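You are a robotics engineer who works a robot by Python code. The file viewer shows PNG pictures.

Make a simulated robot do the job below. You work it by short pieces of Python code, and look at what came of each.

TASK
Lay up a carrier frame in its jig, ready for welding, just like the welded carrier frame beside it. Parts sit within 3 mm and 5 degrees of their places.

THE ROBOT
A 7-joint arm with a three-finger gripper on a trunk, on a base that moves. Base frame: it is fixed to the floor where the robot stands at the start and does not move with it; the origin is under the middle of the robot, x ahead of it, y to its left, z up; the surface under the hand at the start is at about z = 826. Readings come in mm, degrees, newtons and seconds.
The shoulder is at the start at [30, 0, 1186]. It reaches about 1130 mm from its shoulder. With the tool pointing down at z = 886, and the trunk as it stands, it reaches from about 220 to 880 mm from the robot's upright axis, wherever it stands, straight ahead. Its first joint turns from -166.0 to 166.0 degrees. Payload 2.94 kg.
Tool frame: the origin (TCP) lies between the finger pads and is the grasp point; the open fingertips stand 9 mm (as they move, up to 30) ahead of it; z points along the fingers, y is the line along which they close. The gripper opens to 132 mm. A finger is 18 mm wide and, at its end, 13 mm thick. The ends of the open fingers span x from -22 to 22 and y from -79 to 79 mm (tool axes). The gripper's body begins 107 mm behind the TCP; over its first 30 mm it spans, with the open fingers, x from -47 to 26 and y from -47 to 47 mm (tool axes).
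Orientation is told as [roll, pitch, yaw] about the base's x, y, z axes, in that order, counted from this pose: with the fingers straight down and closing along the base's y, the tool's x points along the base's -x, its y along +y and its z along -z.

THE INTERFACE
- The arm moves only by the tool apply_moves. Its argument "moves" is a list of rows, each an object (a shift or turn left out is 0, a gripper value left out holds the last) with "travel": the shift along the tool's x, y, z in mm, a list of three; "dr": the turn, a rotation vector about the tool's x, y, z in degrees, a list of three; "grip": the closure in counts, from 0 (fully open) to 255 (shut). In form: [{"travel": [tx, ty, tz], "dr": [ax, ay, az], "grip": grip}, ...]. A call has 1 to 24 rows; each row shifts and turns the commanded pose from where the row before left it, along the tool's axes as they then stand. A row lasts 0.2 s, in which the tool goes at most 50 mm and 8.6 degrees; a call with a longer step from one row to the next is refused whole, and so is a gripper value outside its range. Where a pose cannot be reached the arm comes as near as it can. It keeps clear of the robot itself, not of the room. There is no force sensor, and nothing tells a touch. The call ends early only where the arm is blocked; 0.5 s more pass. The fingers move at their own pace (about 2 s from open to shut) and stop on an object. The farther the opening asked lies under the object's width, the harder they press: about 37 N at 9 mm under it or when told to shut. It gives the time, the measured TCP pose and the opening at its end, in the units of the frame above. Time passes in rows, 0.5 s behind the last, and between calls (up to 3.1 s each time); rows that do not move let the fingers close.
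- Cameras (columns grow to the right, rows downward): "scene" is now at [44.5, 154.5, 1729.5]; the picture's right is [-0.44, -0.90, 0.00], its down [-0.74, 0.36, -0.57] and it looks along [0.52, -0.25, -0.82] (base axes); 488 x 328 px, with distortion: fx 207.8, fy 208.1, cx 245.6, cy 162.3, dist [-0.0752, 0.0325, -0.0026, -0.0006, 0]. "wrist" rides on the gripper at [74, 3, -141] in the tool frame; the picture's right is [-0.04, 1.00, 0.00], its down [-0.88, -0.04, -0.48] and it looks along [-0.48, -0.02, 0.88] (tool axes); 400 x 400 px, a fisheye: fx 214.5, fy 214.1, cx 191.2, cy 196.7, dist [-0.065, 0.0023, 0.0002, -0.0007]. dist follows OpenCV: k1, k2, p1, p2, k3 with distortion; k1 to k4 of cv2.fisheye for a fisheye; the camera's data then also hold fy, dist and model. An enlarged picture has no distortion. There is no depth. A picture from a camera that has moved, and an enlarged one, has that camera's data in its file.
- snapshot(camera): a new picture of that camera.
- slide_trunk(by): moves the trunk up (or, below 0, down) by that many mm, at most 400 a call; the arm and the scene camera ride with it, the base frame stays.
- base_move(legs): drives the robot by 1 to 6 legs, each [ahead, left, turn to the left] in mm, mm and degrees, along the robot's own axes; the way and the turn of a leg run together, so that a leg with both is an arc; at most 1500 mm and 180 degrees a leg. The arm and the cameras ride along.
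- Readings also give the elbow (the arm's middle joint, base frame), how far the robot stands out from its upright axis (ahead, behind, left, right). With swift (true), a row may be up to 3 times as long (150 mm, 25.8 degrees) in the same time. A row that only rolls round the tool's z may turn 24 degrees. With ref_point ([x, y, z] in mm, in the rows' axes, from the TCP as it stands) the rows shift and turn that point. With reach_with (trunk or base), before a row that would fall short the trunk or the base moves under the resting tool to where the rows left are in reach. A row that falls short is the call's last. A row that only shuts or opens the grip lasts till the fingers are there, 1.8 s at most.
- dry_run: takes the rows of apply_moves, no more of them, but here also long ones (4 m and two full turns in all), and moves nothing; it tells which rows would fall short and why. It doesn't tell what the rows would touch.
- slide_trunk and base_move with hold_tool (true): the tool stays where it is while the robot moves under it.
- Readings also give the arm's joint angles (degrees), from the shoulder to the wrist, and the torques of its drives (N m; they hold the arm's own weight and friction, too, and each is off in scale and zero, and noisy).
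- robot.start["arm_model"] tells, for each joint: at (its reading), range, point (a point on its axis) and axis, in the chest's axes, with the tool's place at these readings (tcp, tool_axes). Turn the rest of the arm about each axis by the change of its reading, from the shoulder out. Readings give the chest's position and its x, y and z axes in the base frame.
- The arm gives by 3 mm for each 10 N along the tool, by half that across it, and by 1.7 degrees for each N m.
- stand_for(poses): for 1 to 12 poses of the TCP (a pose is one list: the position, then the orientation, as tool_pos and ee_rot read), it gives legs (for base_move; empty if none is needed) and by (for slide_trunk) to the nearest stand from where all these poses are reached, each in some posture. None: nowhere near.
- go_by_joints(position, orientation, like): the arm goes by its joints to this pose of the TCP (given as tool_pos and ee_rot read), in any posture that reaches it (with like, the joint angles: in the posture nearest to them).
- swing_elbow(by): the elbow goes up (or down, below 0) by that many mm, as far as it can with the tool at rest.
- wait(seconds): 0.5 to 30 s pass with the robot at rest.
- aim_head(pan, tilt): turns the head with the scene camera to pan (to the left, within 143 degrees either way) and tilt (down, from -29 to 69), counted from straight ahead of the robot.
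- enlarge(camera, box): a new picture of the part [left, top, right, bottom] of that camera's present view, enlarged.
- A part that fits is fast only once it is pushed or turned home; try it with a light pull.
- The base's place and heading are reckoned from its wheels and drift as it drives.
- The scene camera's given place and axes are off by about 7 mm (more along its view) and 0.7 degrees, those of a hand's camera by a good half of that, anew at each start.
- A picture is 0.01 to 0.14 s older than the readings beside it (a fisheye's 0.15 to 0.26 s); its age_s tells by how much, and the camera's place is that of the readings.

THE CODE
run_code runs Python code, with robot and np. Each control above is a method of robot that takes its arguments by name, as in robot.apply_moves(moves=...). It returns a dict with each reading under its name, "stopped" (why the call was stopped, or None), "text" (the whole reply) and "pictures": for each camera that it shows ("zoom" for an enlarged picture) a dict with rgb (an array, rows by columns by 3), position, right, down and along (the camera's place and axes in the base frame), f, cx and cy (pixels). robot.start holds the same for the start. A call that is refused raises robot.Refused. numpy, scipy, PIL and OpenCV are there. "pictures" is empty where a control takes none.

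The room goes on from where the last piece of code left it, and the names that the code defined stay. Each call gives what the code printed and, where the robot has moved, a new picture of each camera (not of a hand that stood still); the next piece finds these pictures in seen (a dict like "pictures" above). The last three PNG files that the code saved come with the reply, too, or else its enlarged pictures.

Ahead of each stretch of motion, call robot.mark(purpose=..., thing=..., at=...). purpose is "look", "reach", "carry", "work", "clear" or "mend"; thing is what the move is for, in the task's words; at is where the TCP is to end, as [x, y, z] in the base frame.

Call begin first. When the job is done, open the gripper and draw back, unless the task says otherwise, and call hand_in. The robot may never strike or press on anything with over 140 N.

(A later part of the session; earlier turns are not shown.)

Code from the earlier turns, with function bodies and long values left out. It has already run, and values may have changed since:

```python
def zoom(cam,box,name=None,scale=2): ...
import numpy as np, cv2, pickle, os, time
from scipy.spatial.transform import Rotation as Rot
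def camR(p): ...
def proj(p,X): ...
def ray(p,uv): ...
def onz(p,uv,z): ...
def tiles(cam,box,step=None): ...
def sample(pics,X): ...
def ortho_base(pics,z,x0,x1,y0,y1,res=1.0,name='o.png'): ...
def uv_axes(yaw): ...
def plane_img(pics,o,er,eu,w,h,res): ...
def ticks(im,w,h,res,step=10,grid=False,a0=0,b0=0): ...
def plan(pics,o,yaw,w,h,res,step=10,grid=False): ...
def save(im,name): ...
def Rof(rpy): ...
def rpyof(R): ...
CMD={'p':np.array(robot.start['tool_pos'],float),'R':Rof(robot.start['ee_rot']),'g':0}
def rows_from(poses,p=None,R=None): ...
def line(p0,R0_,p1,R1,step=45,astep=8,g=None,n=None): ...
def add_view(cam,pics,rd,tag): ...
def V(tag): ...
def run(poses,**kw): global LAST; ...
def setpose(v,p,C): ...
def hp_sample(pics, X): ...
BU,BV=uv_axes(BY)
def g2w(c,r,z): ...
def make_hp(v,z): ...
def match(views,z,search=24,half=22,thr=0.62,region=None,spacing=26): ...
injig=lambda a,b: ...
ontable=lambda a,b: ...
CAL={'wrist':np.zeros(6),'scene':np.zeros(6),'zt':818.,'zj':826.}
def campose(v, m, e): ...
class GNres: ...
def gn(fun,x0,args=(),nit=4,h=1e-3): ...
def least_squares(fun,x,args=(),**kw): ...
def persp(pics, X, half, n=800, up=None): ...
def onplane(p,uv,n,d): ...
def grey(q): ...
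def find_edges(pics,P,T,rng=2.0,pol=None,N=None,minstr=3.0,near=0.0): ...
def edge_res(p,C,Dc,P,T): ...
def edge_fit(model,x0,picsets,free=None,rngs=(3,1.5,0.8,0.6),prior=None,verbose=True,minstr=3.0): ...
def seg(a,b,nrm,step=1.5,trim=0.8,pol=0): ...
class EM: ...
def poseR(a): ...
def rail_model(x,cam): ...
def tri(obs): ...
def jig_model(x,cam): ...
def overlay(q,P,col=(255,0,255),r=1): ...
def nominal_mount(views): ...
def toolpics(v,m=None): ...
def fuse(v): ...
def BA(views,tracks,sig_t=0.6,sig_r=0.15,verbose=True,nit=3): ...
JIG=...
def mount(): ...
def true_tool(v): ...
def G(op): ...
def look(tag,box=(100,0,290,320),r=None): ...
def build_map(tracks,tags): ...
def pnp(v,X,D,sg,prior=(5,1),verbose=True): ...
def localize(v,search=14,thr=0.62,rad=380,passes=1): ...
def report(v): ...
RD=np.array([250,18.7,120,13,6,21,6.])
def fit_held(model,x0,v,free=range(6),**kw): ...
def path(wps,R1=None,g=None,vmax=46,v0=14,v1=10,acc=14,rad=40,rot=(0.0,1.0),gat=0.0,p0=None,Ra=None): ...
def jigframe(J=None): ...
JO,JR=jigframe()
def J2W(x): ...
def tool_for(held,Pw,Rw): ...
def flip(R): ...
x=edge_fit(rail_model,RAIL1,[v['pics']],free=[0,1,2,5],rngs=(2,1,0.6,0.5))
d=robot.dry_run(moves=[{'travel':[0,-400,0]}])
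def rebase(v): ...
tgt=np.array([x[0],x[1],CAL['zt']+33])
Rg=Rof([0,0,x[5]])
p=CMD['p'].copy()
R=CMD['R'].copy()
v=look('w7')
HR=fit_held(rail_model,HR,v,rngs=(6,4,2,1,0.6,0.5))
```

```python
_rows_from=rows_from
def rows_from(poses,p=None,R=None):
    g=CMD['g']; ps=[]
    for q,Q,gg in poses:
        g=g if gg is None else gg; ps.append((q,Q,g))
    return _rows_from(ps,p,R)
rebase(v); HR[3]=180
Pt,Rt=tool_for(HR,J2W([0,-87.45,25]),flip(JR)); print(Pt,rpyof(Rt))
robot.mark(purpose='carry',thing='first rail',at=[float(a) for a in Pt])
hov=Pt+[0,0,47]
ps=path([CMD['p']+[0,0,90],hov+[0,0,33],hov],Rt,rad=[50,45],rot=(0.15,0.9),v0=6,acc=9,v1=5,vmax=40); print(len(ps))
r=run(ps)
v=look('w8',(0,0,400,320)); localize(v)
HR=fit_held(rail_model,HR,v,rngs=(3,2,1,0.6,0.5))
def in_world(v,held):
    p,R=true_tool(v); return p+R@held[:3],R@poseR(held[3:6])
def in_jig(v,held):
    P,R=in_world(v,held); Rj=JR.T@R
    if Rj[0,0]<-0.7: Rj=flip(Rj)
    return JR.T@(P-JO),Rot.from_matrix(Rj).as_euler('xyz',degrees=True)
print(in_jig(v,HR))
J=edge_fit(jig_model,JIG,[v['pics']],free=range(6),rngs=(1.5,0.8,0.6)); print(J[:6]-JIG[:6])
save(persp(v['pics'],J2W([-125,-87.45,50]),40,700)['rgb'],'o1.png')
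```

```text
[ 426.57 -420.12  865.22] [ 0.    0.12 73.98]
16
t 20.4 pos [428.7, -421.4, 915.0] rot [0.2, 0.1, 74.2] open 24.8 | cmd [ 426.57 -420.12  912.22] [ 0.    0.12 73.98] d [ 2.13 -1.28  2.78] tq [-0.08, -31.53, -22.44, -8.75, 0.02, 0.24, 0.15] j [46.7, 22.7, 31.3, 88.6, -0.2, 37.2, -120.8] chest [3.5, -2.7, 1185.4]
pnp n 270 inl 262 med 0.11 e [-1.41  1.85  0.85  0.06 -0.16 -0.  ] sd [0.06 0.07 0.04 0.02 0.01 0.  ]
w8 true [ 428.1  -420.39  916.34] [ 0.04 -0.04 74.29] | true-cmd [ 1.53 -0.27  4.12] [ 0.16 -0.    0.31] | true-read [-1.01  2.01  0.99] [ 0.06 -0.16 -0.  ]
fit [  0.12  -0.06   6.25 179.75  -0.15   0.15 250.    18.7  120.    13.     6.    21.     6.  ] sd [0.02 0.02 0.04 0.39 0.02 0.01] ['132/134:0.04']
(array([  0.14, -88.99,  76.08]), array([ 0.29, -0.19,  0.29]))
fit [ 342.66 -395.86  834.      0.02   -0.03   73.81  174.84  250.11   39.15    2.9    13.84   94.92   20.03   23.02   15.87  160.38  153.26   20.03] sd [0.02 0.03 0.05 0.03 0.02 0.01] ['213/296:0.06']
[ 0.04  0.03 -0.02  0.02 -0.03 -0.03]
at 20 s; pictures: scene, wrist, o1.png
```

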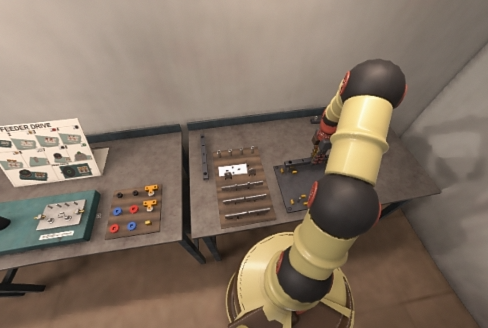

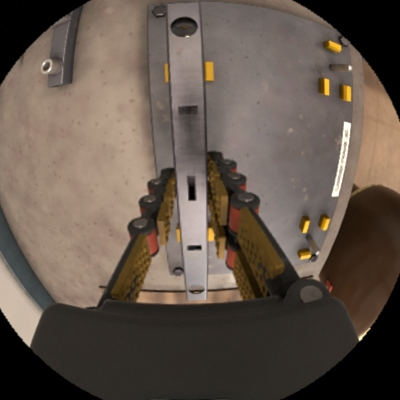

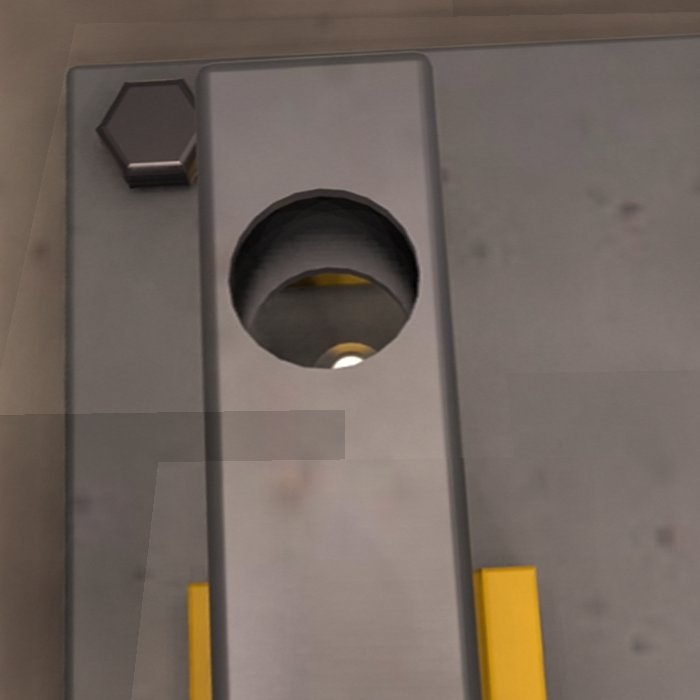

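```python
rebase(v); HR[3]=180
Pt,Rt=tool_for(HR,J2W([0,-87.45,25]),flip(JR))
ps=path([Pt+[0,0,36],Pt],Rt,rad=5,rot=(0,0.3),v0=7,acc=3,v1=3,vmax=9); print(len(ps))
r=run(ps)
v=look('w9',(0,0,400,320)); localize(v)
HR=fit_held(rail_model,HR,v,rngs=(3,2,1,0.6,0.5)); print(in_jig(v,HR))
save(persp(v['pics'],J2W([-125,-87.45,25]),40,700)['rgb'],'o1.png')
```

```text
7
t 22.0 pos [427.7, -422.6, 864.6] rot [-0.1, 0.1, 74.0] open 24.8 | cmd [ 426.59 -420.08  865.26] [ 0.    0.15 73.99] d [ 1.11 -2.52 -0.66] tq [1.23, -30.81, -19.9, -5.9, -0.51, 0.79, 0.28] j [46.8, 26.7, 33.4, 87.2, 0.0, 32.3, -120.8] chest [5.2, -3.6, 1185.1]
pnp n 228 inl 221 med 0.11 e [-2.64  2.81  3.92 -0.14 -0.14 -0.12] sd [0.05 0.07 0.04 0.02 0.01 0.  ]
w9 true [ 426.07 -420.07  867.78] [-0.25  0.22 73.97] | true-cmd [-0.52  0.01  2.52] [-0.13 -0.22 -0.02] | true-read [-2.16  2.42  3.81] [-0.14 -0.14 -0.12]
fit [ -0.08  -0.13   6.27 179.65   0.44   0.13 250.    18.7  120.    13.     6.    21.     6.  ] sd [0.02 0.02 0.04 0.4  0.03 0.01] ['127/134:0.04']
(array([  0.06, -87.04,  27.5 ]), array([ 0.1 ,  0.66, -0.01]))
at 22 s; pictures: scene, wrist, o1.png
```

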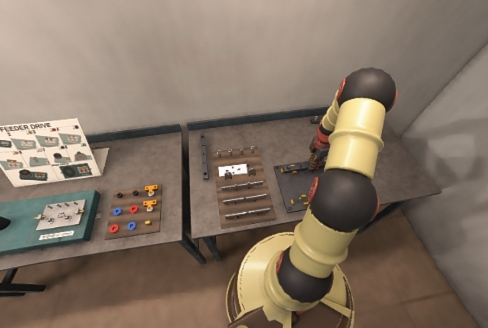

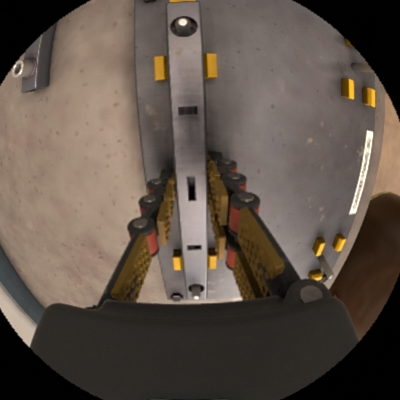

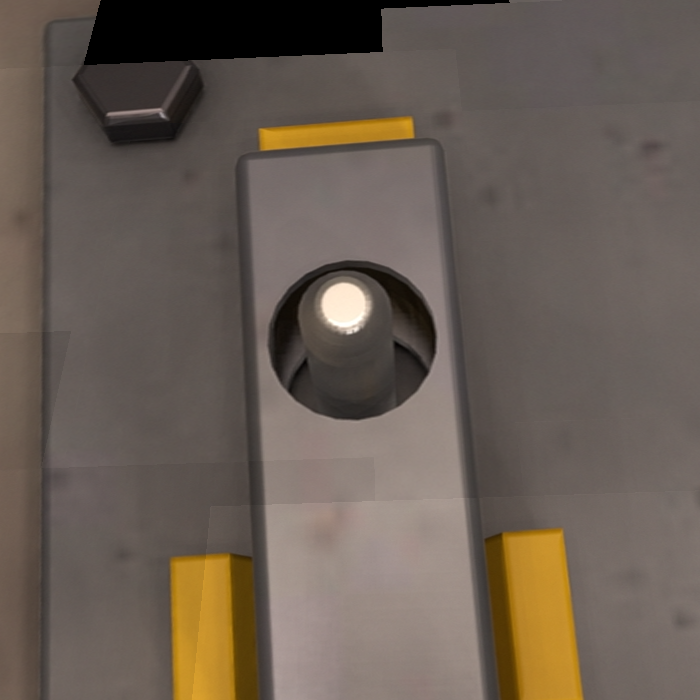

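```python
rebase(v); p=CMD['p'].copy(); R=CMD['R'].copy()
robot.mark(purpose='clear',thing='first rail',at=[float(a) for a in p+[0,0,60]])
r=run([(p+[0,0,-1],R,255),(p+[0,0,-1],R,G(48))])
v=look('w10',(0,0,400,320)); localize(v)
def railw(y,yaw=0): return np.r_[J2W([0,y,25]),0,0,JIG[5]+yaw,RD]
def tojig(x):
    Rj=JR.T@poseR(x[3:6])
    return JR.T@(x[:3]-JO),Rot.from_matrix(Rj).as_euler('xyz',degrees=True)
RA=edge_fit(rail_model,railw(-87.45),[v['pics']],free=[0,1,2,4,5],rngs=(2,1,0.6,0.5)); print(tojig(RA))
save(np.hstack([plan(V(t)['pics'],[735,57,846.9],-15.7,70,330,0.36,20) for t in ['s0','s4','w1','w2']]),'o1.png')
```

```text
t 23.0 pos [427.0, -420.6, 860.9] rot [0.5, 0.5, 74.1] open 48.5 | cmd [ 426.07 -420.07  866.78] [-0.25  0.22 73.97] d [ 0.93 -0.53 -5.88] tq [0.42, -29.28, -20.42, -6.7, -0.09, 0.13, 0.09] j [46.5, 27.1, 33.5, 86.9, -1.1, 32.5, -119.6] chest [4.3, -2.8, 1184.9]
pnp n 211 inl 205 med 0.09 e [-2.91  1.72  0.66  0.11 -0.24 -0.09] sd [0.05 0.06 0.03 0.02 0.01 0.  ]
w10 true [ 424.5  -419.09  862.63] [ 0.26  0.29 74.02] | true-cmd [-1.57  0.97 -4.16] [0.07 0.51 0.05] | true-read [-2.21  1.95  0.88] [ 0.11 -0.24 -0.09]
fit [ 426.06 -420.36  858.87    0.      0.01   73.83  250.     18.7   120.     13.      6.     21.      6.  ] sd [0.02 0.02 0.04 0.03 0.01] ['126/134:0.05']
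(array([ -0.28, -86.96,  24.86]), array([-0.  ,  0.01, -0.01]))
at 23 s; pictures: scene, wrist, o1.png
```

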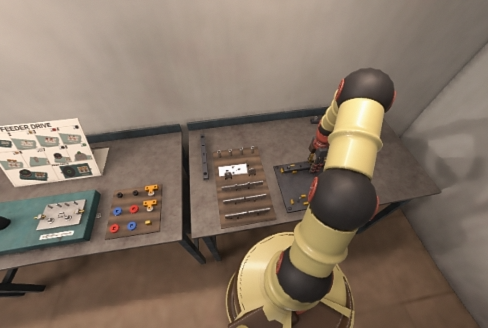

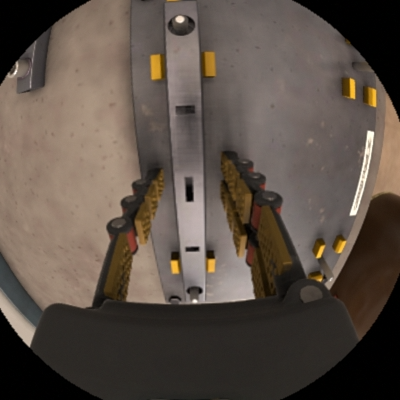

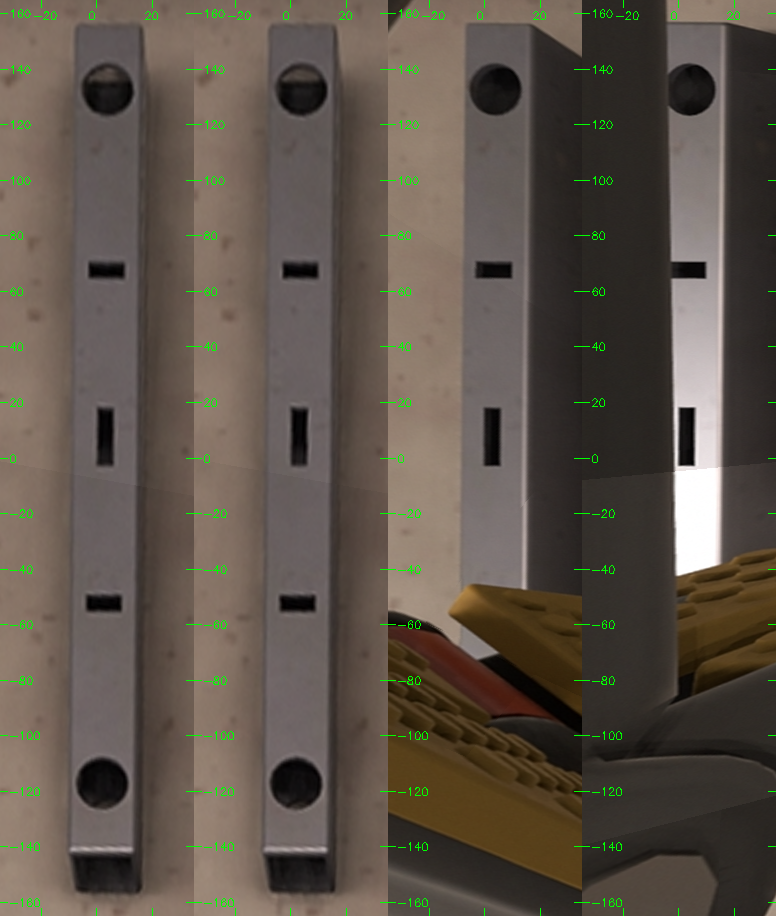

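```python
tags=['w5','w6','w7','w8','w9','w10']
for t in ['w3','w4','w5']: V(t)['sys']=V(t)['cmd']
V('w1')['sys']=(np.array([590,-258,1030.]),Rof([0,0,38])); V('w2')['sys']=(np.array([737,-230,930.]),Rof([0,0,75.5])); V('w0')['sys']=(np.array(robot.start['tool_pos']),Rof(robot.start['ee_rot']))
for a,b in zip(tags[:-1],tags[1:]):
    p0,R0_=true_tool(V(a)); p1,R1=V(b)['cmd']; sp,sR=V(a)['sys']
    V(b)['sys']=(sp+sR@(R0_.T@(p1-p0)),sR@R0_.T@R1)
def table(tags):
    for t in tags:
        v=V(t); sp,sR=v['sys']; p,R=true_tool(v); rv=lambda A:Rot.from_matrix(A@sR.T).as_rotvec(degrees=True)
        print('%4s'%t,'sys',sp,'read-sys',v['fp']-sp,rv(v['fR']),' true-sys',p-sp,rv(R))
table(['w%d'%i for i in range(11)])
u_,v_=uv_axes(-15.7)
RAIL2=edge_fit(rail_model,np.r_[np.array([735,57,846.92])+7.8*u_-3*v_,0,0,-16.2,RD],[V(t)['pics'] for t in ['s0','s4','w1']],free=[0,1,5],rngs=(2,1,0.8))
```

```text
w0 sys [ 415.1 -293.  1091. ] read-sys [-0.4  0.3 -0.1] [ 0.07 -0.    0.08]  true-sys [-1.34  0.23  0.39] [-0.01 -0.09  0.09]
  w1 sys [ 590. -258. 1030.] read-sys [-0.99  0.36 -1.  ] [ 0.2   0.15 -0.05]  true-sys [ 1.09  0.65 -2.22] [ 0.23  0.48 -0.01]
  w2 sys [ 737. -230.  930.] read-sys [ 0.11  0.82 -0.2 ] [-0.04 -0.11  0.07]  true-sys [-0.9   0.58  0.75] [ 0.04 -0.22  0.02]
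  w3 sys [ 730.48 -235.23  856.24] read-sys [-0.23  2.2   0.35] [0.16 0.09 0.22]  true-sys [-1.65  3.18  1.07] [0.23 0.01 0.15]
  w4 sys [ 427.32 -417.82  919.43] read-sys [-2.8   0.46  0.09] [ 0.1   0.18 -0.11]  true-sys [-3.7   2.13  2.12] [ 0.22 -0.04 -0.06]
  w5 sys [ 729.54 -237.14  883.98] read-sys [-1.48  1.05  1.21] [ 0.18 -0.18  0.33]  true-sys [-3.16  1.56  3.97] [ 0.29 -0.16  0.23]
  w6 sys [ 731.29 -236.89  851.  ] read-sys [-2.11  0.81  1.31] [ 0.04 -0.23  0.12]  true-sys [-3.14  1.86  2.08] [ 0.12 -0.38  0.07]
  w7 sys [ 731.34 -236.88  859.  ] read-sys [-1.53  1.7   1.2 ] [-0.03 -0.16  0.08]  true-sys [-2.74  1.88  0.68] [ 0.11 -0.33 -0.03]
  w8 sys [ 429.73 -422.07  913.63] read-sys [-0.61 -0.33  1.73] [ 0.22 -0.17  0.28]  true-sys [-1.62  1.68  2.71] [ 0.28 -0.33  0.28]
  w9 sys [ 427.91 -422.    862.56] read-sys [ 0.31 -0.49  1.42] [ 0.29 -0.41  0.37]  true-sys [-1.85  1.93  5.23] [ 0.15 -0.55  0.25]
 w10 sys [ 427.91 -422.    861.56] read-sys [-1.2   0.96  0.19] [0.12 0.2  0.39]  true-sys [-3.41  2.91  1.07] [ 0.23 -0.04  0.3 ]
fit [741.61  52.18 846.92   0.     0.   -16.14 250.    18.7  120.    13.     6.    21.     6.  ] sd [0.03 0.03 0.02] ['134/134:0.16', '134/134:0.16', '85/134:0.09']
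at 23 s; pictures: none, as the robot has not moved
```

```python
rebase(v)
def dwell(ps,n=2): return ps+[(ps[-1][0],ps[-1][1],None)]*n
tgt=np.array([RAIL2[0],RAIL2[1],CAL['zt']+34]); Rg=Rof([0,0,RAIL2[5]])
robot.mark(purpose='reach',thing='second rail',at=[float(a) for a in tgt])
ps=path([CMD['p']+[0,0,100],tgt+[0,0,105],tgt+[0,0,30]],Rg,g=G(48),rad=[55,55],rot=(0.1,0.88),v1=6,acc=14); print(len(ps))
r=run(dwell(ps,1))
v=look('w11',(0,0,400,320)); localize(v)
x=edge_fit(rail_model,RAIL2,[v['pics']],free=[0,1,2,5],rngs=(2,1,0.6,0.5))
s=add_view('scene',tiles('scene',[180,110,380,240]),r,'s11'); setpose(s,*campose(s,CAL['scene'],np.zeros(6))); localize(s)
save(persp(v['pics'],[590,-60,845],110,900,up=[0,0,1])['rgb'],'o1.png')
save(persp(s['pics'],[570,-730,850],200,900,up=[0,0,1])['rgb'],'o2.png')
```

```text
19
t 27.8 pos [741.6, 49.0, 884.8] rot [-0.1, 0.0, -16.4] open 48.5 | cmd [741.61  52.18 885.98] [  0.     0.   -16.14] d [-0.01 -3.18 -1.18] tq [-0.17, -37.81, -23.01, -9.15, 0.15, 0.0, 0.12] j [-3.9, 42.5, 23.8, 65.6, -0.1, 47.8, 20.3] chest [8.9, 2.1, 1185.2]
pnp n 55 inl 42 med 0.23 e [ 1.95  0.19  1.97 -0.23 -0.09 -0.07] sd [0.28 0.14 0.17 0.03 0.06 0.02]
w11 true [744.73  48.61 886.07] [ -0.35  -0.13 -16.36] | true-cmd [ 3.12 -3.57  0.08] [-0.38 -0.03 -0.22] | true-read [ 2.15 -0.46  2.17] [-0.23 -0.09 -0.07]
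fit [741.65  52.41 846.87   0.     0.   -16.18 250.    18.7  120.    13.     6.    21.     6.  ] sd [0.02 0.02 0.04 0.01] ['134/134:0.05']
pnp n 539 inl 528 med 0.17 e [-0.77  0.16  0.04 -0.02 -0.03  0.  ] sd [0.25 0.27 0.22 0.01 0.01 0.01]
at 28 s; pictures: scene, wrist, o1.png, o2.png
```

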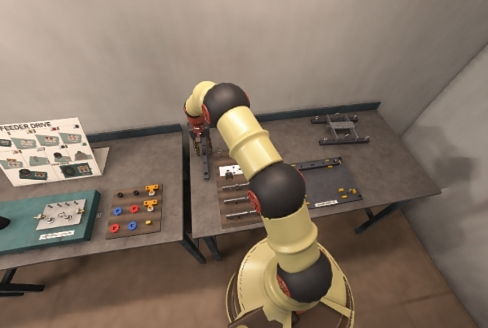

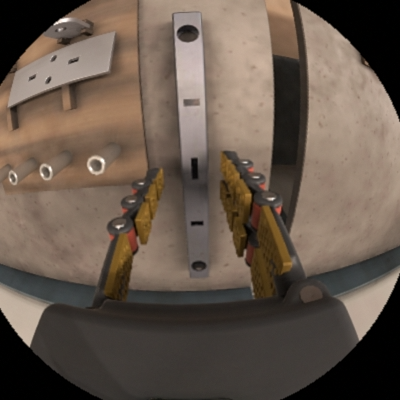

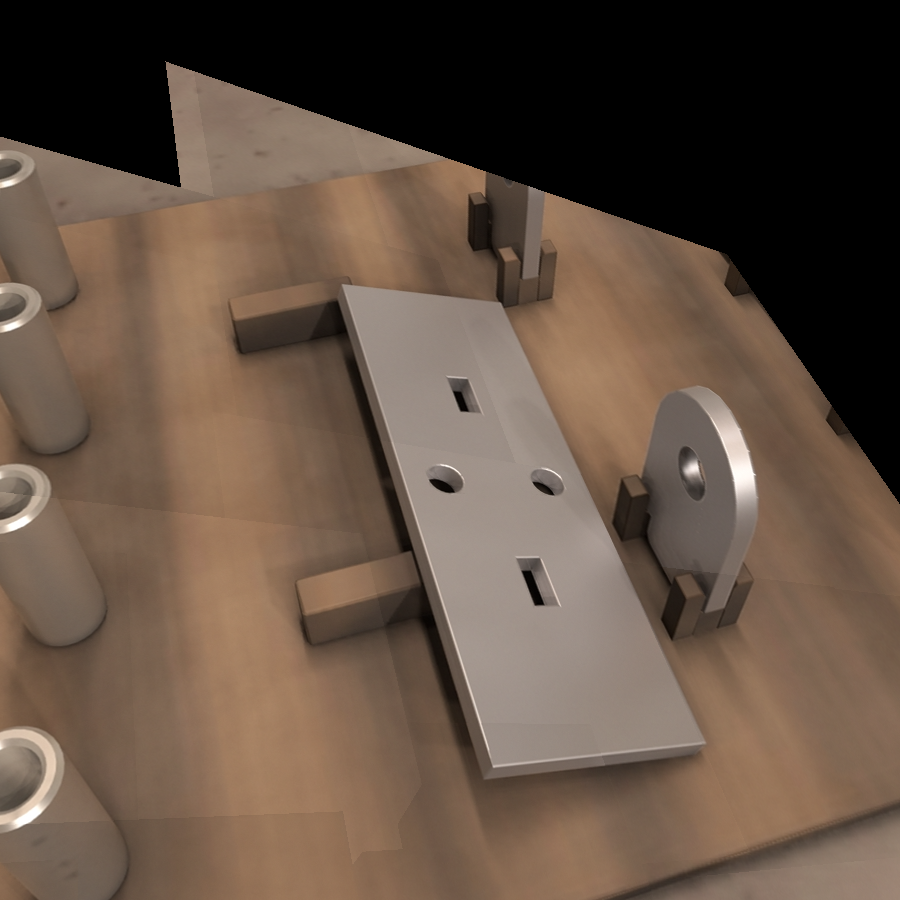

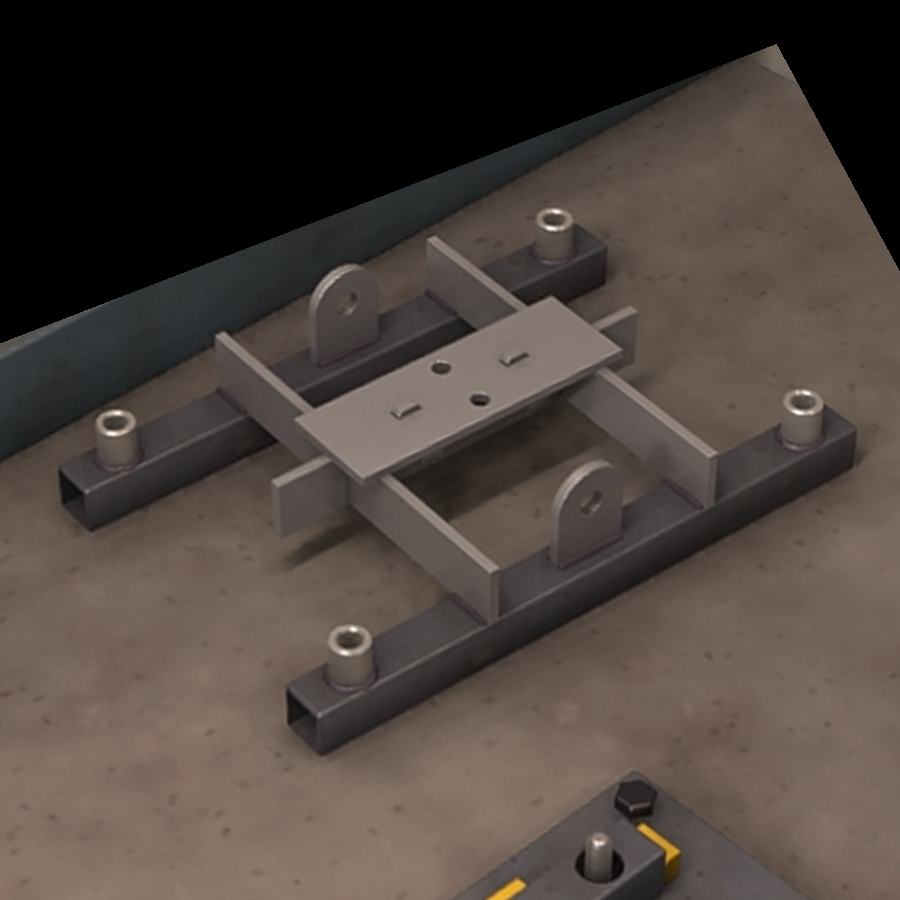

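```python
rebase(v); RAIL2=x
tgt=np.array([x[0],x[1],CAL['zt']+34]); Rg=Rof([0,0,x[5]])
r=run(path([tgt],Rg,v0=14,v1=6)+[(tgt,Rg,255),(tgt,Rg,255),(tgt,Rg,255)])
v=look('w12',(0,0,400,320)); localize(v)
HR=fit_held(rail_model,np.r_[0,0,8,180,0,0,RD],v,rngs=(4,2,1,0.6,0.5))
save(persp(toolpics(v),[5,0,20],30,600)['rgb'],'o1.png')
```

```text
t 30.5 pos [740.9, 52.4, 853.6] rot [-0.1, 0.3, -16.4] open 24.7 | cmd [741.65  52.41 855.98] [  0.     0.   -16.18] d [-0.75 -0.01 -2.38] tq [0.33, -37.68, -22.55, -8.72, -0.08, 0.23, 0.21] j [-4.1, 44.8, 24.5, 64.7, 0.2, 45.8, 20.3] chest [9.0, 2.3, 1185.2]
pnp n 50 inl 41 med 0.14 e [ 0.11 -1.24  0.32 -0.18 -0.23  0.02] sd [0.34 0.17 0.25 0.04 0.08 0.02]
w12 true [742.11  51.33 854.37] [ -0.15   0.03 -16.27] | true-cmd [ 0.46 -1.09 -1.62] [-0.14  0.07 -0.09] | true-read [ 0.68 -1.67  0.66] [-0.18 -0.23  0.02]
fit [  0.91  -0.01   7.54 179.99  -0.14   0.08 250.    18.7  120.    13.     6.    21.     6.  ] sd [0.02 0.02 0.04 0.41 0.03 0.01] ['132/134:0.05']
at 31 s; pictures: scene, wrist, o1.png
```

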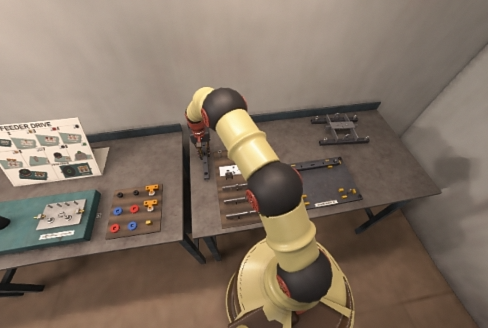

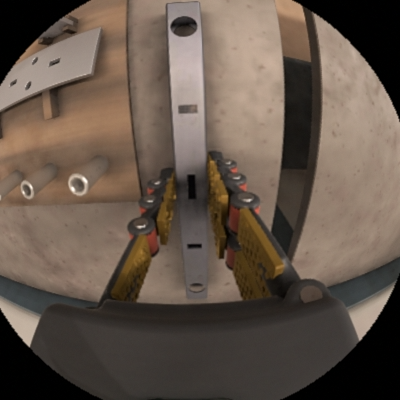

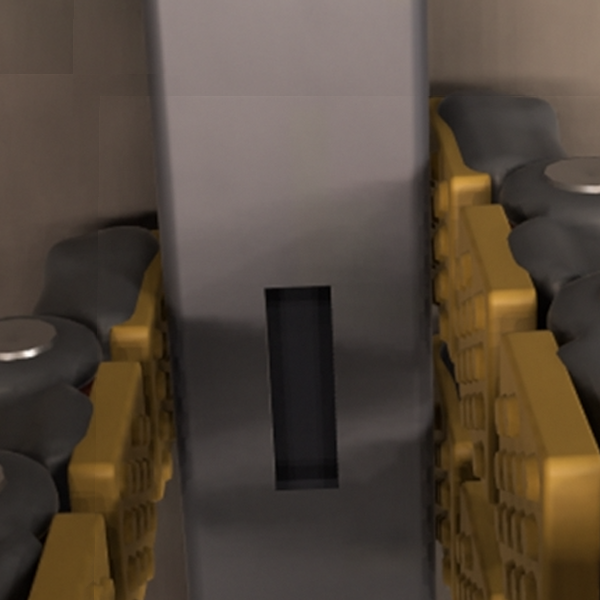

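```python
def path(wps,R1=None,g=None,vmax=46,up=(10,22,34),dn=(5,14,26,38),rad=40,rot=(0.0,1.0),gat=0.0,p0=None,Ra=None,amax=8.3):
    """flowing path through waypoints with rounded corners; the hand turns between the fractions rot of the way"""
    p0=CMD['p'] if p0 is None else p0; Ra=CMD['R'] if Ra is None else Ra; R1=Ra if R1 is None else R1
    W=[np.array(p0,float)]+[np.array(w,float) for w in wps]; pts=[W[0]]
    rads=np.broadcast_to(rad,(max(1,len(W)-2),))
    for i in range(1,len(W)-1):
        a=W[i]-W[i-1]; b=W[i+1]-W[i]; la=np.linalg.norm(a); lb=np.linalg.norm(b)
        ra=min(rads[i-1],la*(0.8 if i==1 else 0.5)); rb=min(rads[i-1],lb*(0.8 if i==len(W)-2 else 0.5))
        A=W[i]-a/la*ra; B=W[i]+b/lb*rb
        for t in np.linspace(0,1,12): pts.append((1-t)**2*A+2*t*(1-t)*W[i]+t*t*B)
    pts.append(W[-1]); pts=np.array(pts); s=np.r_[0,np.cumsum(np.linalg.norm(np.diff(pts,axis=0),axis=1))]; L=s[-1]
    rv=Rot.from_matrix(Ra.T@R1).as_rotvec(); ang=np.degrees(np.linalg.norm(rv))
    for n in range(1,200):
        st=np.array([min(vmax,up[i] if i<len(up) else vmax,dn[n-1-i] if n-1-i<len(dn) else vmax) for i in range(n)],float)
        if st.sum()<L-1e-6: continue
        ss=np.cumsum(st)*L/st.sum(); fr=np.clip((ss/max(L,1e-9)-rot[0])/(rot[1]-rot[0]),0,1) if L>1e-6 else np.arange(1,n+1)/n
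        if ang*np.diff(np.r_[0,fr]).max()<=amax: break
    return [(np.array([np.interp(a,s,pts[:,k]) for k in range(3)]),Ra@Rot.from_rotvec(rv*f).as_matrix(),g if a>=gat*L-1e-9 else None) for a,f in zip(ss,fr)]
GENTLE=(2,5,11,20,31)
rebase(v); HR[3]=180
Pt,Rt=tool_for(HR,J2W([0,87.45,25]),flip(JR)); print(Pt,rpyof(Rt))
robot.mark(purpose='carry',thing='second rail',at=[float(a) for a in Pt])
hov=Pt+[0,0,45]
ps=path([CMD['p']+[0,0,105],hov+[0,0,42],hov],Rt,rad=[45,45],rot=(0.13,0.9),up=GENTLE); print(len(ps))
r=run(dwell(ps,1))
v=look('w13',(0,0,400,320)); localize(v)
HR=fit_held(rail_model,HR,v,rngs=(3,2,1,0.6,0.5)); print(in_jig(v,HR))
save(persp(v['pics'],J2W([-125,87.45,50]),40,600)['rgb'],'o1.png')
```

```text
[ 258.87 -370.65  866.55] [ 0.    0.14 73.92]
23
t 36.3 pos [258.2, -368.9, 909.9] rot [0.2, -0.3, 74.0] open 24.7 | cmd [ 258.87 -370.65  911.55] [ 0.    0.14 73.92] d [-0.67  1.75 -1.65] tq [-0.54, -22.73, -18.96, -6.18, 0.0, 0.06, 0.15] j [58.4, 6.8, 40.3, 107.7, 0.2, 25.4, -132.6] chest [4.5, -2.7, 1191.1]
pnp n 159 inl 152 med 0.09 e [-2.59  0.04  0.67  0.17 -0.14 -0.06] sd [0.06 0.11 0.09 0.02 0.02 0.01]
w13 true [ 257.75 -368.58  910.35] [ 0.05 -0.47 74.01] | true-cmd [-1.12  2.07 -1.2 ] [ 0.6  -0.12  0.1 ] | true-read [-2.16  0.42  0.92] [ 0.17 -0.14 -0.06]
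fit [  0.91  -0.01   7.56 179.9   -0.13   0.17 250.    18.7  120.    13.     6.    21.     6.  ] sd [0.02 0.02 0.04 0.4  0.03 0.01] ['133/134:0.04']
(array([ 1.76, 89.11, 68.76]), array([ 0.15, -0.6 , -0.  ]))
at 36 s; pictures: scene, wrist, o1.png
```

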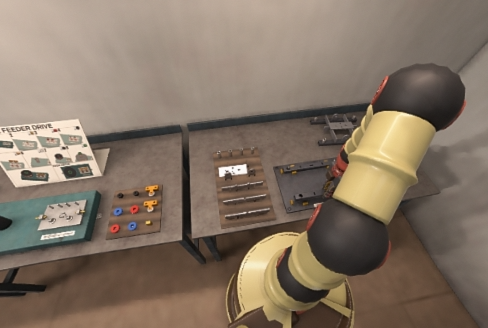

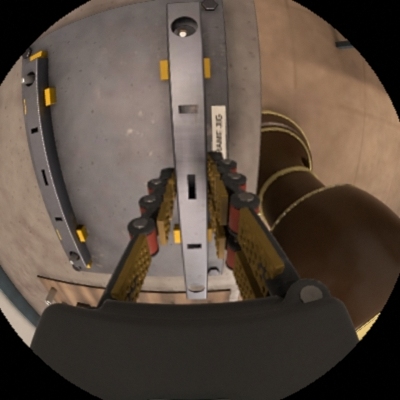

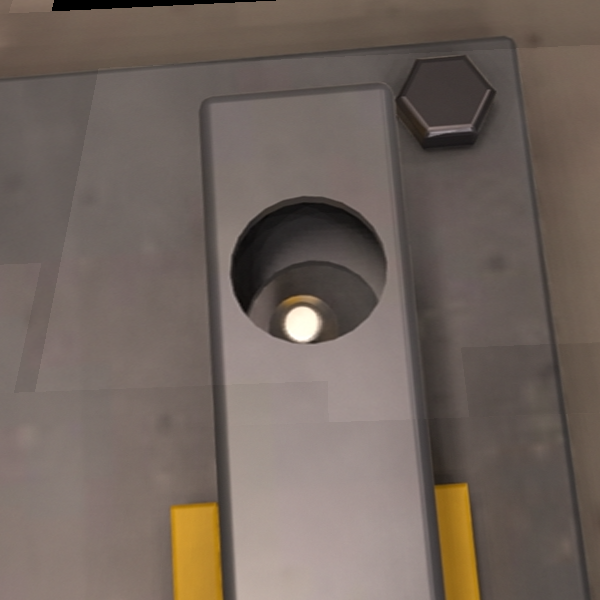

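```python
rebase(v); HR[3]=180
Pt,Rt=tool_for(HR,J2W([0,87.45,25]),flip(JR))
r=run(dwell(path([Pt+[0,0,38],Pt+[0,0,17]],Rt,rad=3,rot=(0,0.3),up=(6,),dn=(3,6),vmax=9),1))
v=look('w14',(0,0,400,320)); localize(v)
HR=fit_held(rail_model,HR,v,rngs=(1,0.6,0.5)); print(in_jig(v,HR))
```

```text
t 37.6 pos [260.9, -372.9, 883.1] rot [0.1, 0.5, 74.1] open 24.7 | cmd [ 258.87 -370.65  883.57] [ 0.    0.13 74.01] d [ 2.03 -2.25 -0.47] tq [0.44, -23.71, -18.92, -5.23, 0.1, 0.0, 0.06] j [58.1, 9.3, 42.0, 106.3, -0.9, 21.8, -131.3] chest [4.7, -2.7, 1191.1]
pnp n 143 inl 136 med 0.1 e [-2.18  1.83  2.31  0.1  -0.13 -0.08] sd [0.06 0.12 0.09 0.03 0.02 0.01]
w14 true [ 259.81 -370.34  885.74] [-0.1   0.31 74.02] | true-cmd [0.94 0.32 2.17] [-0.21 -0.04  0.  ] | true-read [-1.76  2.06  2.48] [ 0.1  -0.13 -0.08]
fit [  0.91  -0.01   7.57 179.97  -0.13   0.17 250.    18.7  120.    13.     6.    21.     6.  ] sd [0.02 0.02 0.04 0.41 0.03 0.01] ['133/134:0.05']
(array([ 0.54, 86.63, 44.17]), array([-0.07,  0.19,  0.  ]))
at 38 s; pictures: scene, wrist, 699_zoom.png, 700_zoom.png, 701_zoom.png
```

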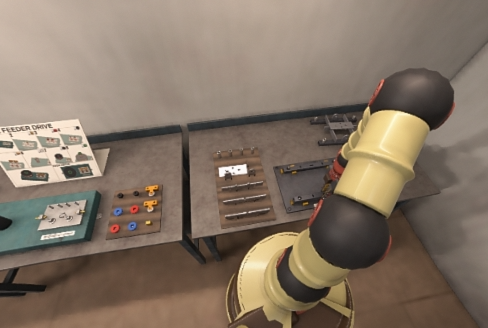

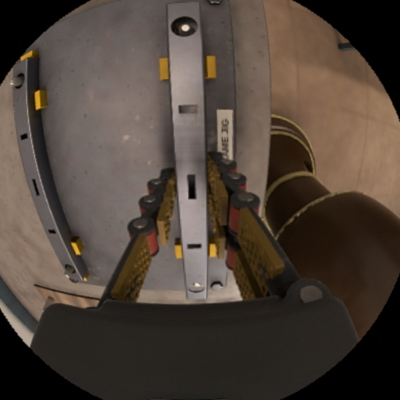

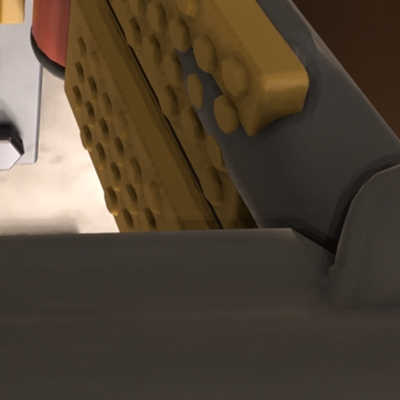

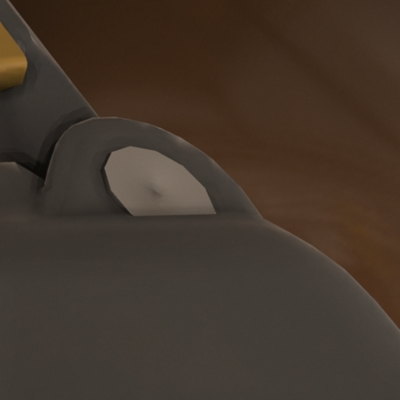

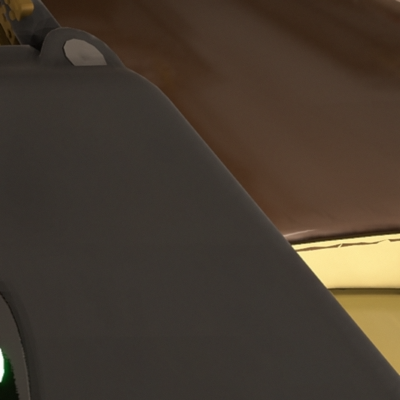

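```python
r=robot.wait(seconds=0.5); LAST=r; print(r['time_s'],r['tool_pos'],r['ee_rot'])
v=look('w15',(0,0,400,320)); localize(v)
HR=fit_held(rail_model,HR,v,rngs=(1,0.6,0.5)); print(in_jig(v,HR))
save(persp(v['pics'],J2W([-125,87.45,40]),40,500)['rgb'],'o1.png')
```

```text
38.1 [260.8, -372.9, 883.3] [0.1, 0.5, 74.0]
pnp n 138 inl 132 med 0.09 e [-2.78  2.68  0.7   0.05 -0.18 -0.01] sd [0.06 0.12 0.09 0.03 0.02 0.01]
w15 true [ 259.22 -369.64  884.2 ] [-0.15  0.34 74.03] | true-cmd [0.35 1.02 0.63] [-0.25 -0.08  0.02] | true-read [-2.32  2.81  0.83] [ 0.05 -0.18 -0.01]
fit [  0.91  -0.01   7.56 179.88  -0.13   0.18 250.    18.7  120.    13.     6.    21.     6.  ] sd [0.02 0.02 0.04 0.41 0.03 0.01] ['132/134:0.05']
(array([ 1.04, 87.38, 42.63]), array([-0.03,  0.21,  0.02]))
at 38 s; pictures: scene, wrist, o1.png
```

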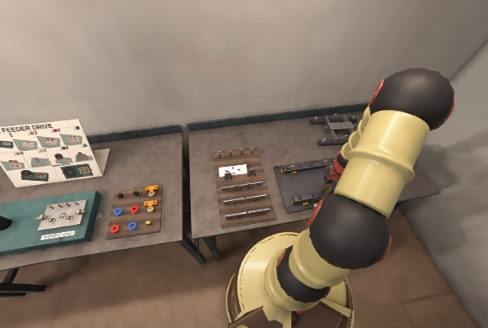

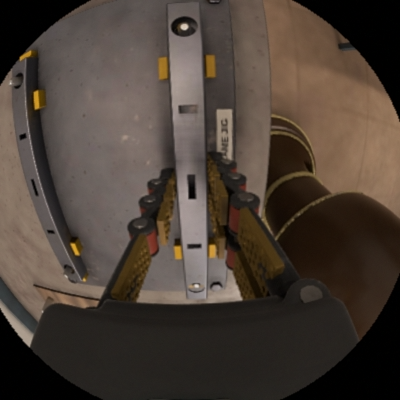

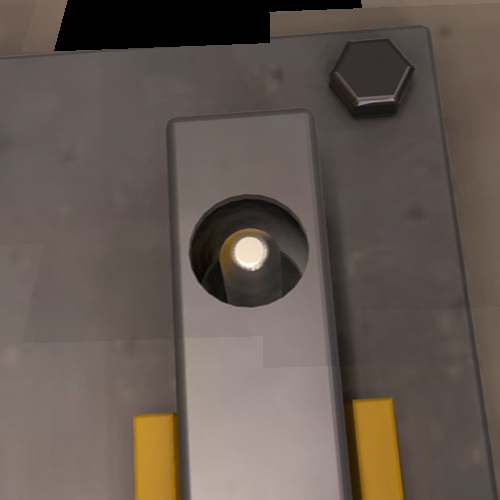

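```python
def dwell(ps,n=3): return ps+[(ps[-1][0],ps[-1][1],None)]*n
rebase(v); HR[3]=180
Pt,Rt=tool_for(HR,J2W([0,87.45,24.6]),flip(JR))
ps=path([Pt+[0,0,14],Pt],Rt,rad=1,rot=(0,0.3),up=(4,),dn=(2,4),vmax=6)
r=run(dwell(ps,1))
robot.mark(purpose='clear',thing='second rail',at=[float(a) for a in Pt+[0,0,60]])
r=run(dwell([(Pt,Rt,G(48))],1))
v=look('w16',(0,0,400,320)); localize(v)
RB=edge_fit(rail_model,railw(87.45),[v['pics']],free=[0,1,2,4,5],rngs=(2,1,0.6,0.5)); print(tojig(RB))
# the loose parts on the board, from all views so far
zb=CAL['zt']
save(np.vstack([persp(V(t)['pics'],[420,-15,850],140,560,up=[0,0,1])['rgb'][100:460] for t in ['w1','w2','w0']]),'o1.png')
save(np.hstack([persp(V(t)['pics'],[685,-95,850],110,560,up=[0,0,1])['rgb'] for t in ['w1','w11']]),'o2.png')
```

```text
t 39.4 pos [260.1, -373.5, 865.9] rot [0.2, -0.2, 74.1] open 24.7 | cmd [ 258.87 -370.65  866.17] [ 0.    0.13 74.02] d [ 1.23 -2.85 -0.27] tq [0.65, -23.06, -18.51, -5.72, 0.09, -0.68, -0.07] j [58.5, 11.7, 42.7, 104.7, 0.1, 21.0, -132.7] chest [4.5, -2.2, 1191.2]
t 40.8 pos [260.0, -373.8, 863.1] rot [0.4, 0.3, 74.2] open 48.5 | cmd [ 258.87 -370.65  866.17] [ 0.    0.13 74.02] d [ 1.13 -3.15 -3.07] tq [-0.2, -22.19, -17.67, -4.22, -0.02, 0.1, 0.25] j [58.3, 11.8, 42.9, 104.7, -1.1, 20.5, -131.3] chest [4.5, -2.6, 1191.1]
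pnp n 110 inl 108 med 0.09 e [-2.9   2.11  1.43  0.14 -0.23 -0.12] sd [0.06 0.12 0.09 0.03 0.02 0.01]
w16 true [ 258.77 -371.77  865.03] [ 0.2   0.1  74.08] | true-cmd [-0.1  -1.12 -1.15] [0.08 0.18 0.06] | true-read [-2.19  2.41  1.67] [ 0.14 -0.23 -0.12]
fit [ 258.59 -372.08  858.95    0.     -0.03   73.92  250.     18.7   120.     13.      6.     21.      6.  ] sd [0.02 0.02 0.04 0.03 0.01] ['129/134:0.04']
(array([-0.52, 87.33, 24.93]), array([ 0.  , -0.03,  0.09]))
at 41 s; pictures: scene, wrist, o1.png, o2.png
```

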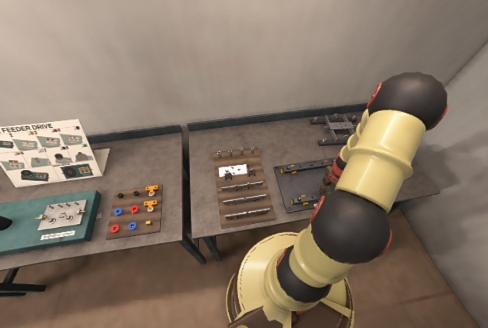

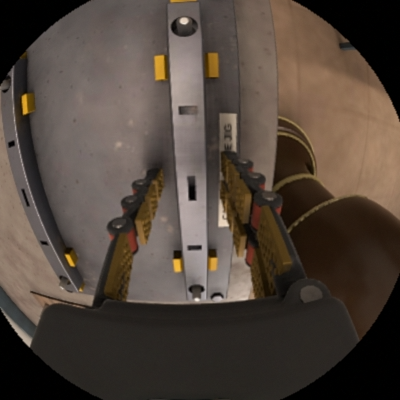

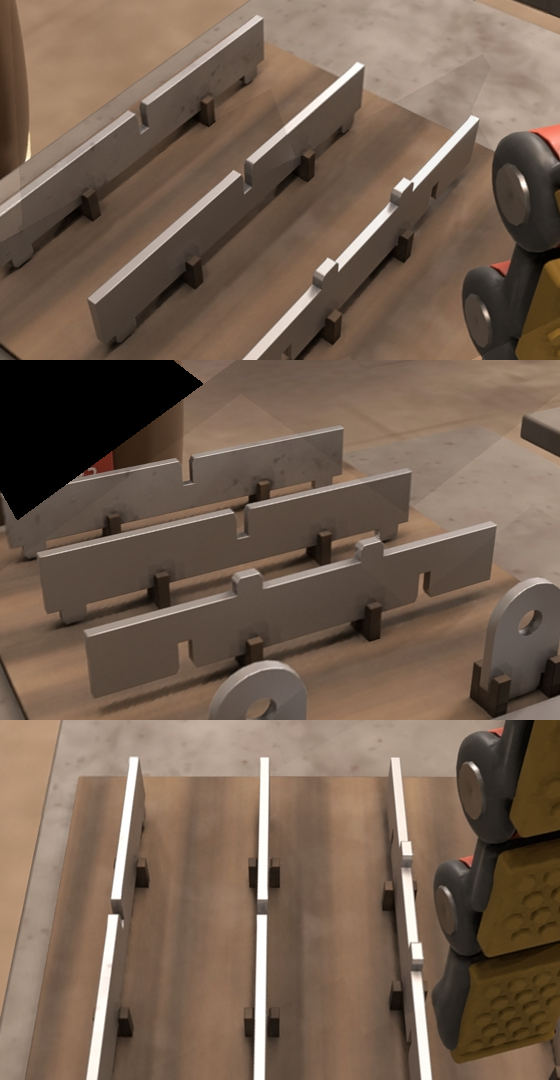

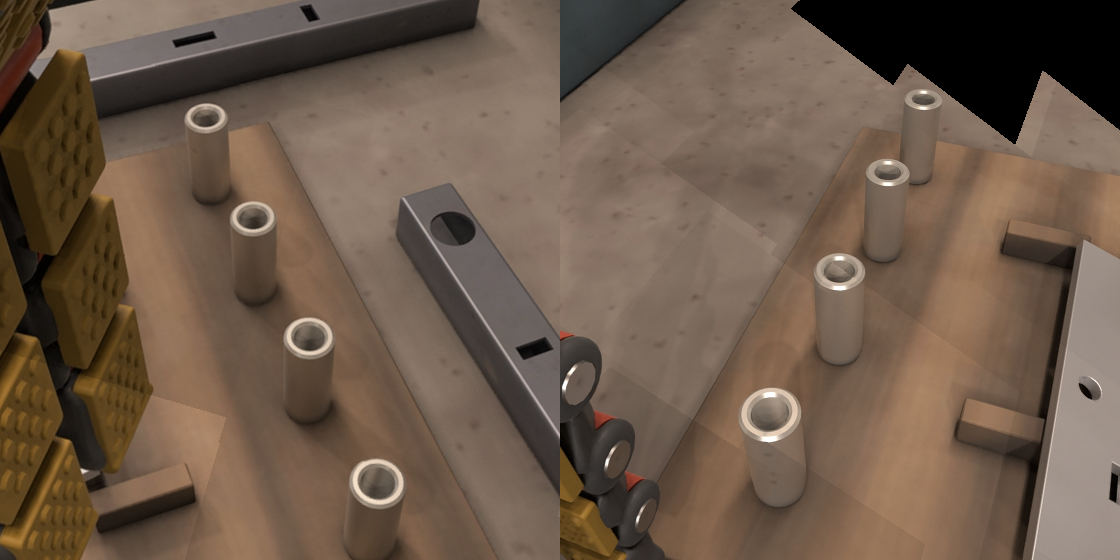

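```python
def top_model(x,cam):
    L,t=x[6:8]; m=EM()
    for s in(-1,1):
        m.line((-L/2,s*t/2,0),(-42,s*t/2,0),(0,s,0),14,trim=0.05,pol=-1); m.line((L/2,s*t/2,0),(42,s*t/2,0),(0,s,0),14,trim=0.05,pol=-1)
        m.line((s*L/2,-t/2,0),(s*L/2,t/2,0),(s,0,0),6,trim=0.25,pol=-1)
    return m.out(x[:3],poseR(x[3:6]))
ims=[plan(V(t)['pics'],[408,-32,869],-15.7,260,220,0.45,20) for t in ['w0','w1','s0','w2']]
save(np.vstack([np.hstack(ims[:2]),np.hstack(ims[2:])]),'o1.png')
```

```text
at 41 s; pictures: o1.png
```

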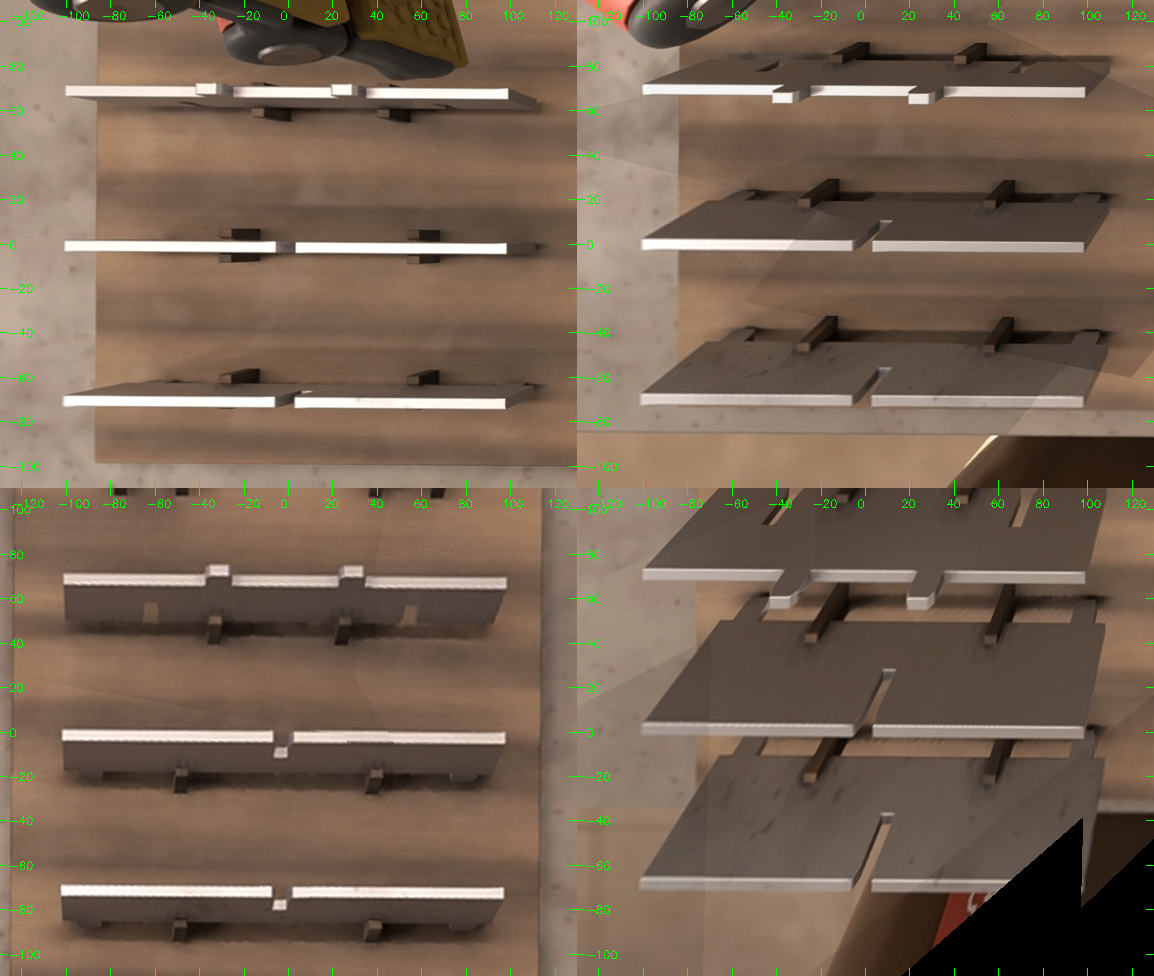

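```python
RACK={}
for nm,b in [('rib1',-71.5),('rib2',-1.5),('spine',68)]:
    c=np.array([408,-32,869.8])+b*BU+1.5*BV
    RACK[nm]=edge_fit(top_model,np.r_[c,0,0,73.9,200,5],[V(t)['pics'] for t in ['w0','w1','w2','s0']],free=[0,1,2,5,6,7],rngs=(2,1.2,0.8,0.6))
def face(pics,x,w,h,res,dz,side=1,dx=0,step=10,t=5):
    R=poseR(x[3:6]); s=np.sign((pics[0]['position']-x[:3])@R[:,1])
    return ticks(plane_img(pics,x[:3]+R@np.array([dx,s*t/2,dz]),R[:,0],R[:,2],w,h,res),w,h,res,step,False,dx,dz)
save(np.vstack([face(V('w2')['pics'],RACK['rib2'],220,60,0.19,-20),face(V('w1')['pics'],RACK['rib1'],220,60,0.19,-20),face(V('w2')['pics'],RACK['spine'],220,70,0.19,-15)]),'o1.png')
save(np.vstack([np.hstack([face(V(t)['pics'],RACK['rib2'],40,30,0.07,-38,dx=-87.5,step=2) for t in ['w2','w1']]),np.hstack([face(V('w2')['pics'],RACK['rib2'],40,30,0.07,-8,step=2),face(V('w2')['pics'],RACK['spine'],40,30,0.07,-26,dx=-60,step=2)])]),'o2.png')
```

```text
fit [339.91 -10.09 867.72   0.     0.    73.89 199.82   4.68] sd [0.03 0.07 0.05 0.02 0.13 0.05] ['68/68:0.08', '68/68:0.09', '43/68:0.33', '68/68:0.04']
fit [407.09 -29.55 867.77   0.     0.    73.88 199.67   4.74] sd [0.03 0.06 0.04 0.02 0.11 0.04] ['68/68:0.07', '68/68:0.02', '66/68:0.26', '68/68:0.06']
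fit [474.32 -48.99 867.82   0.     0.    73.85 199.82   4.64] sd [0.02 0.05 0.04 0.02 0.1  0.04] ['68/68:0.05', '68/68:0.06', '68/68:0.24', '68/68:0.17']
at 41 s; pictures: o1.png, o2.png
```

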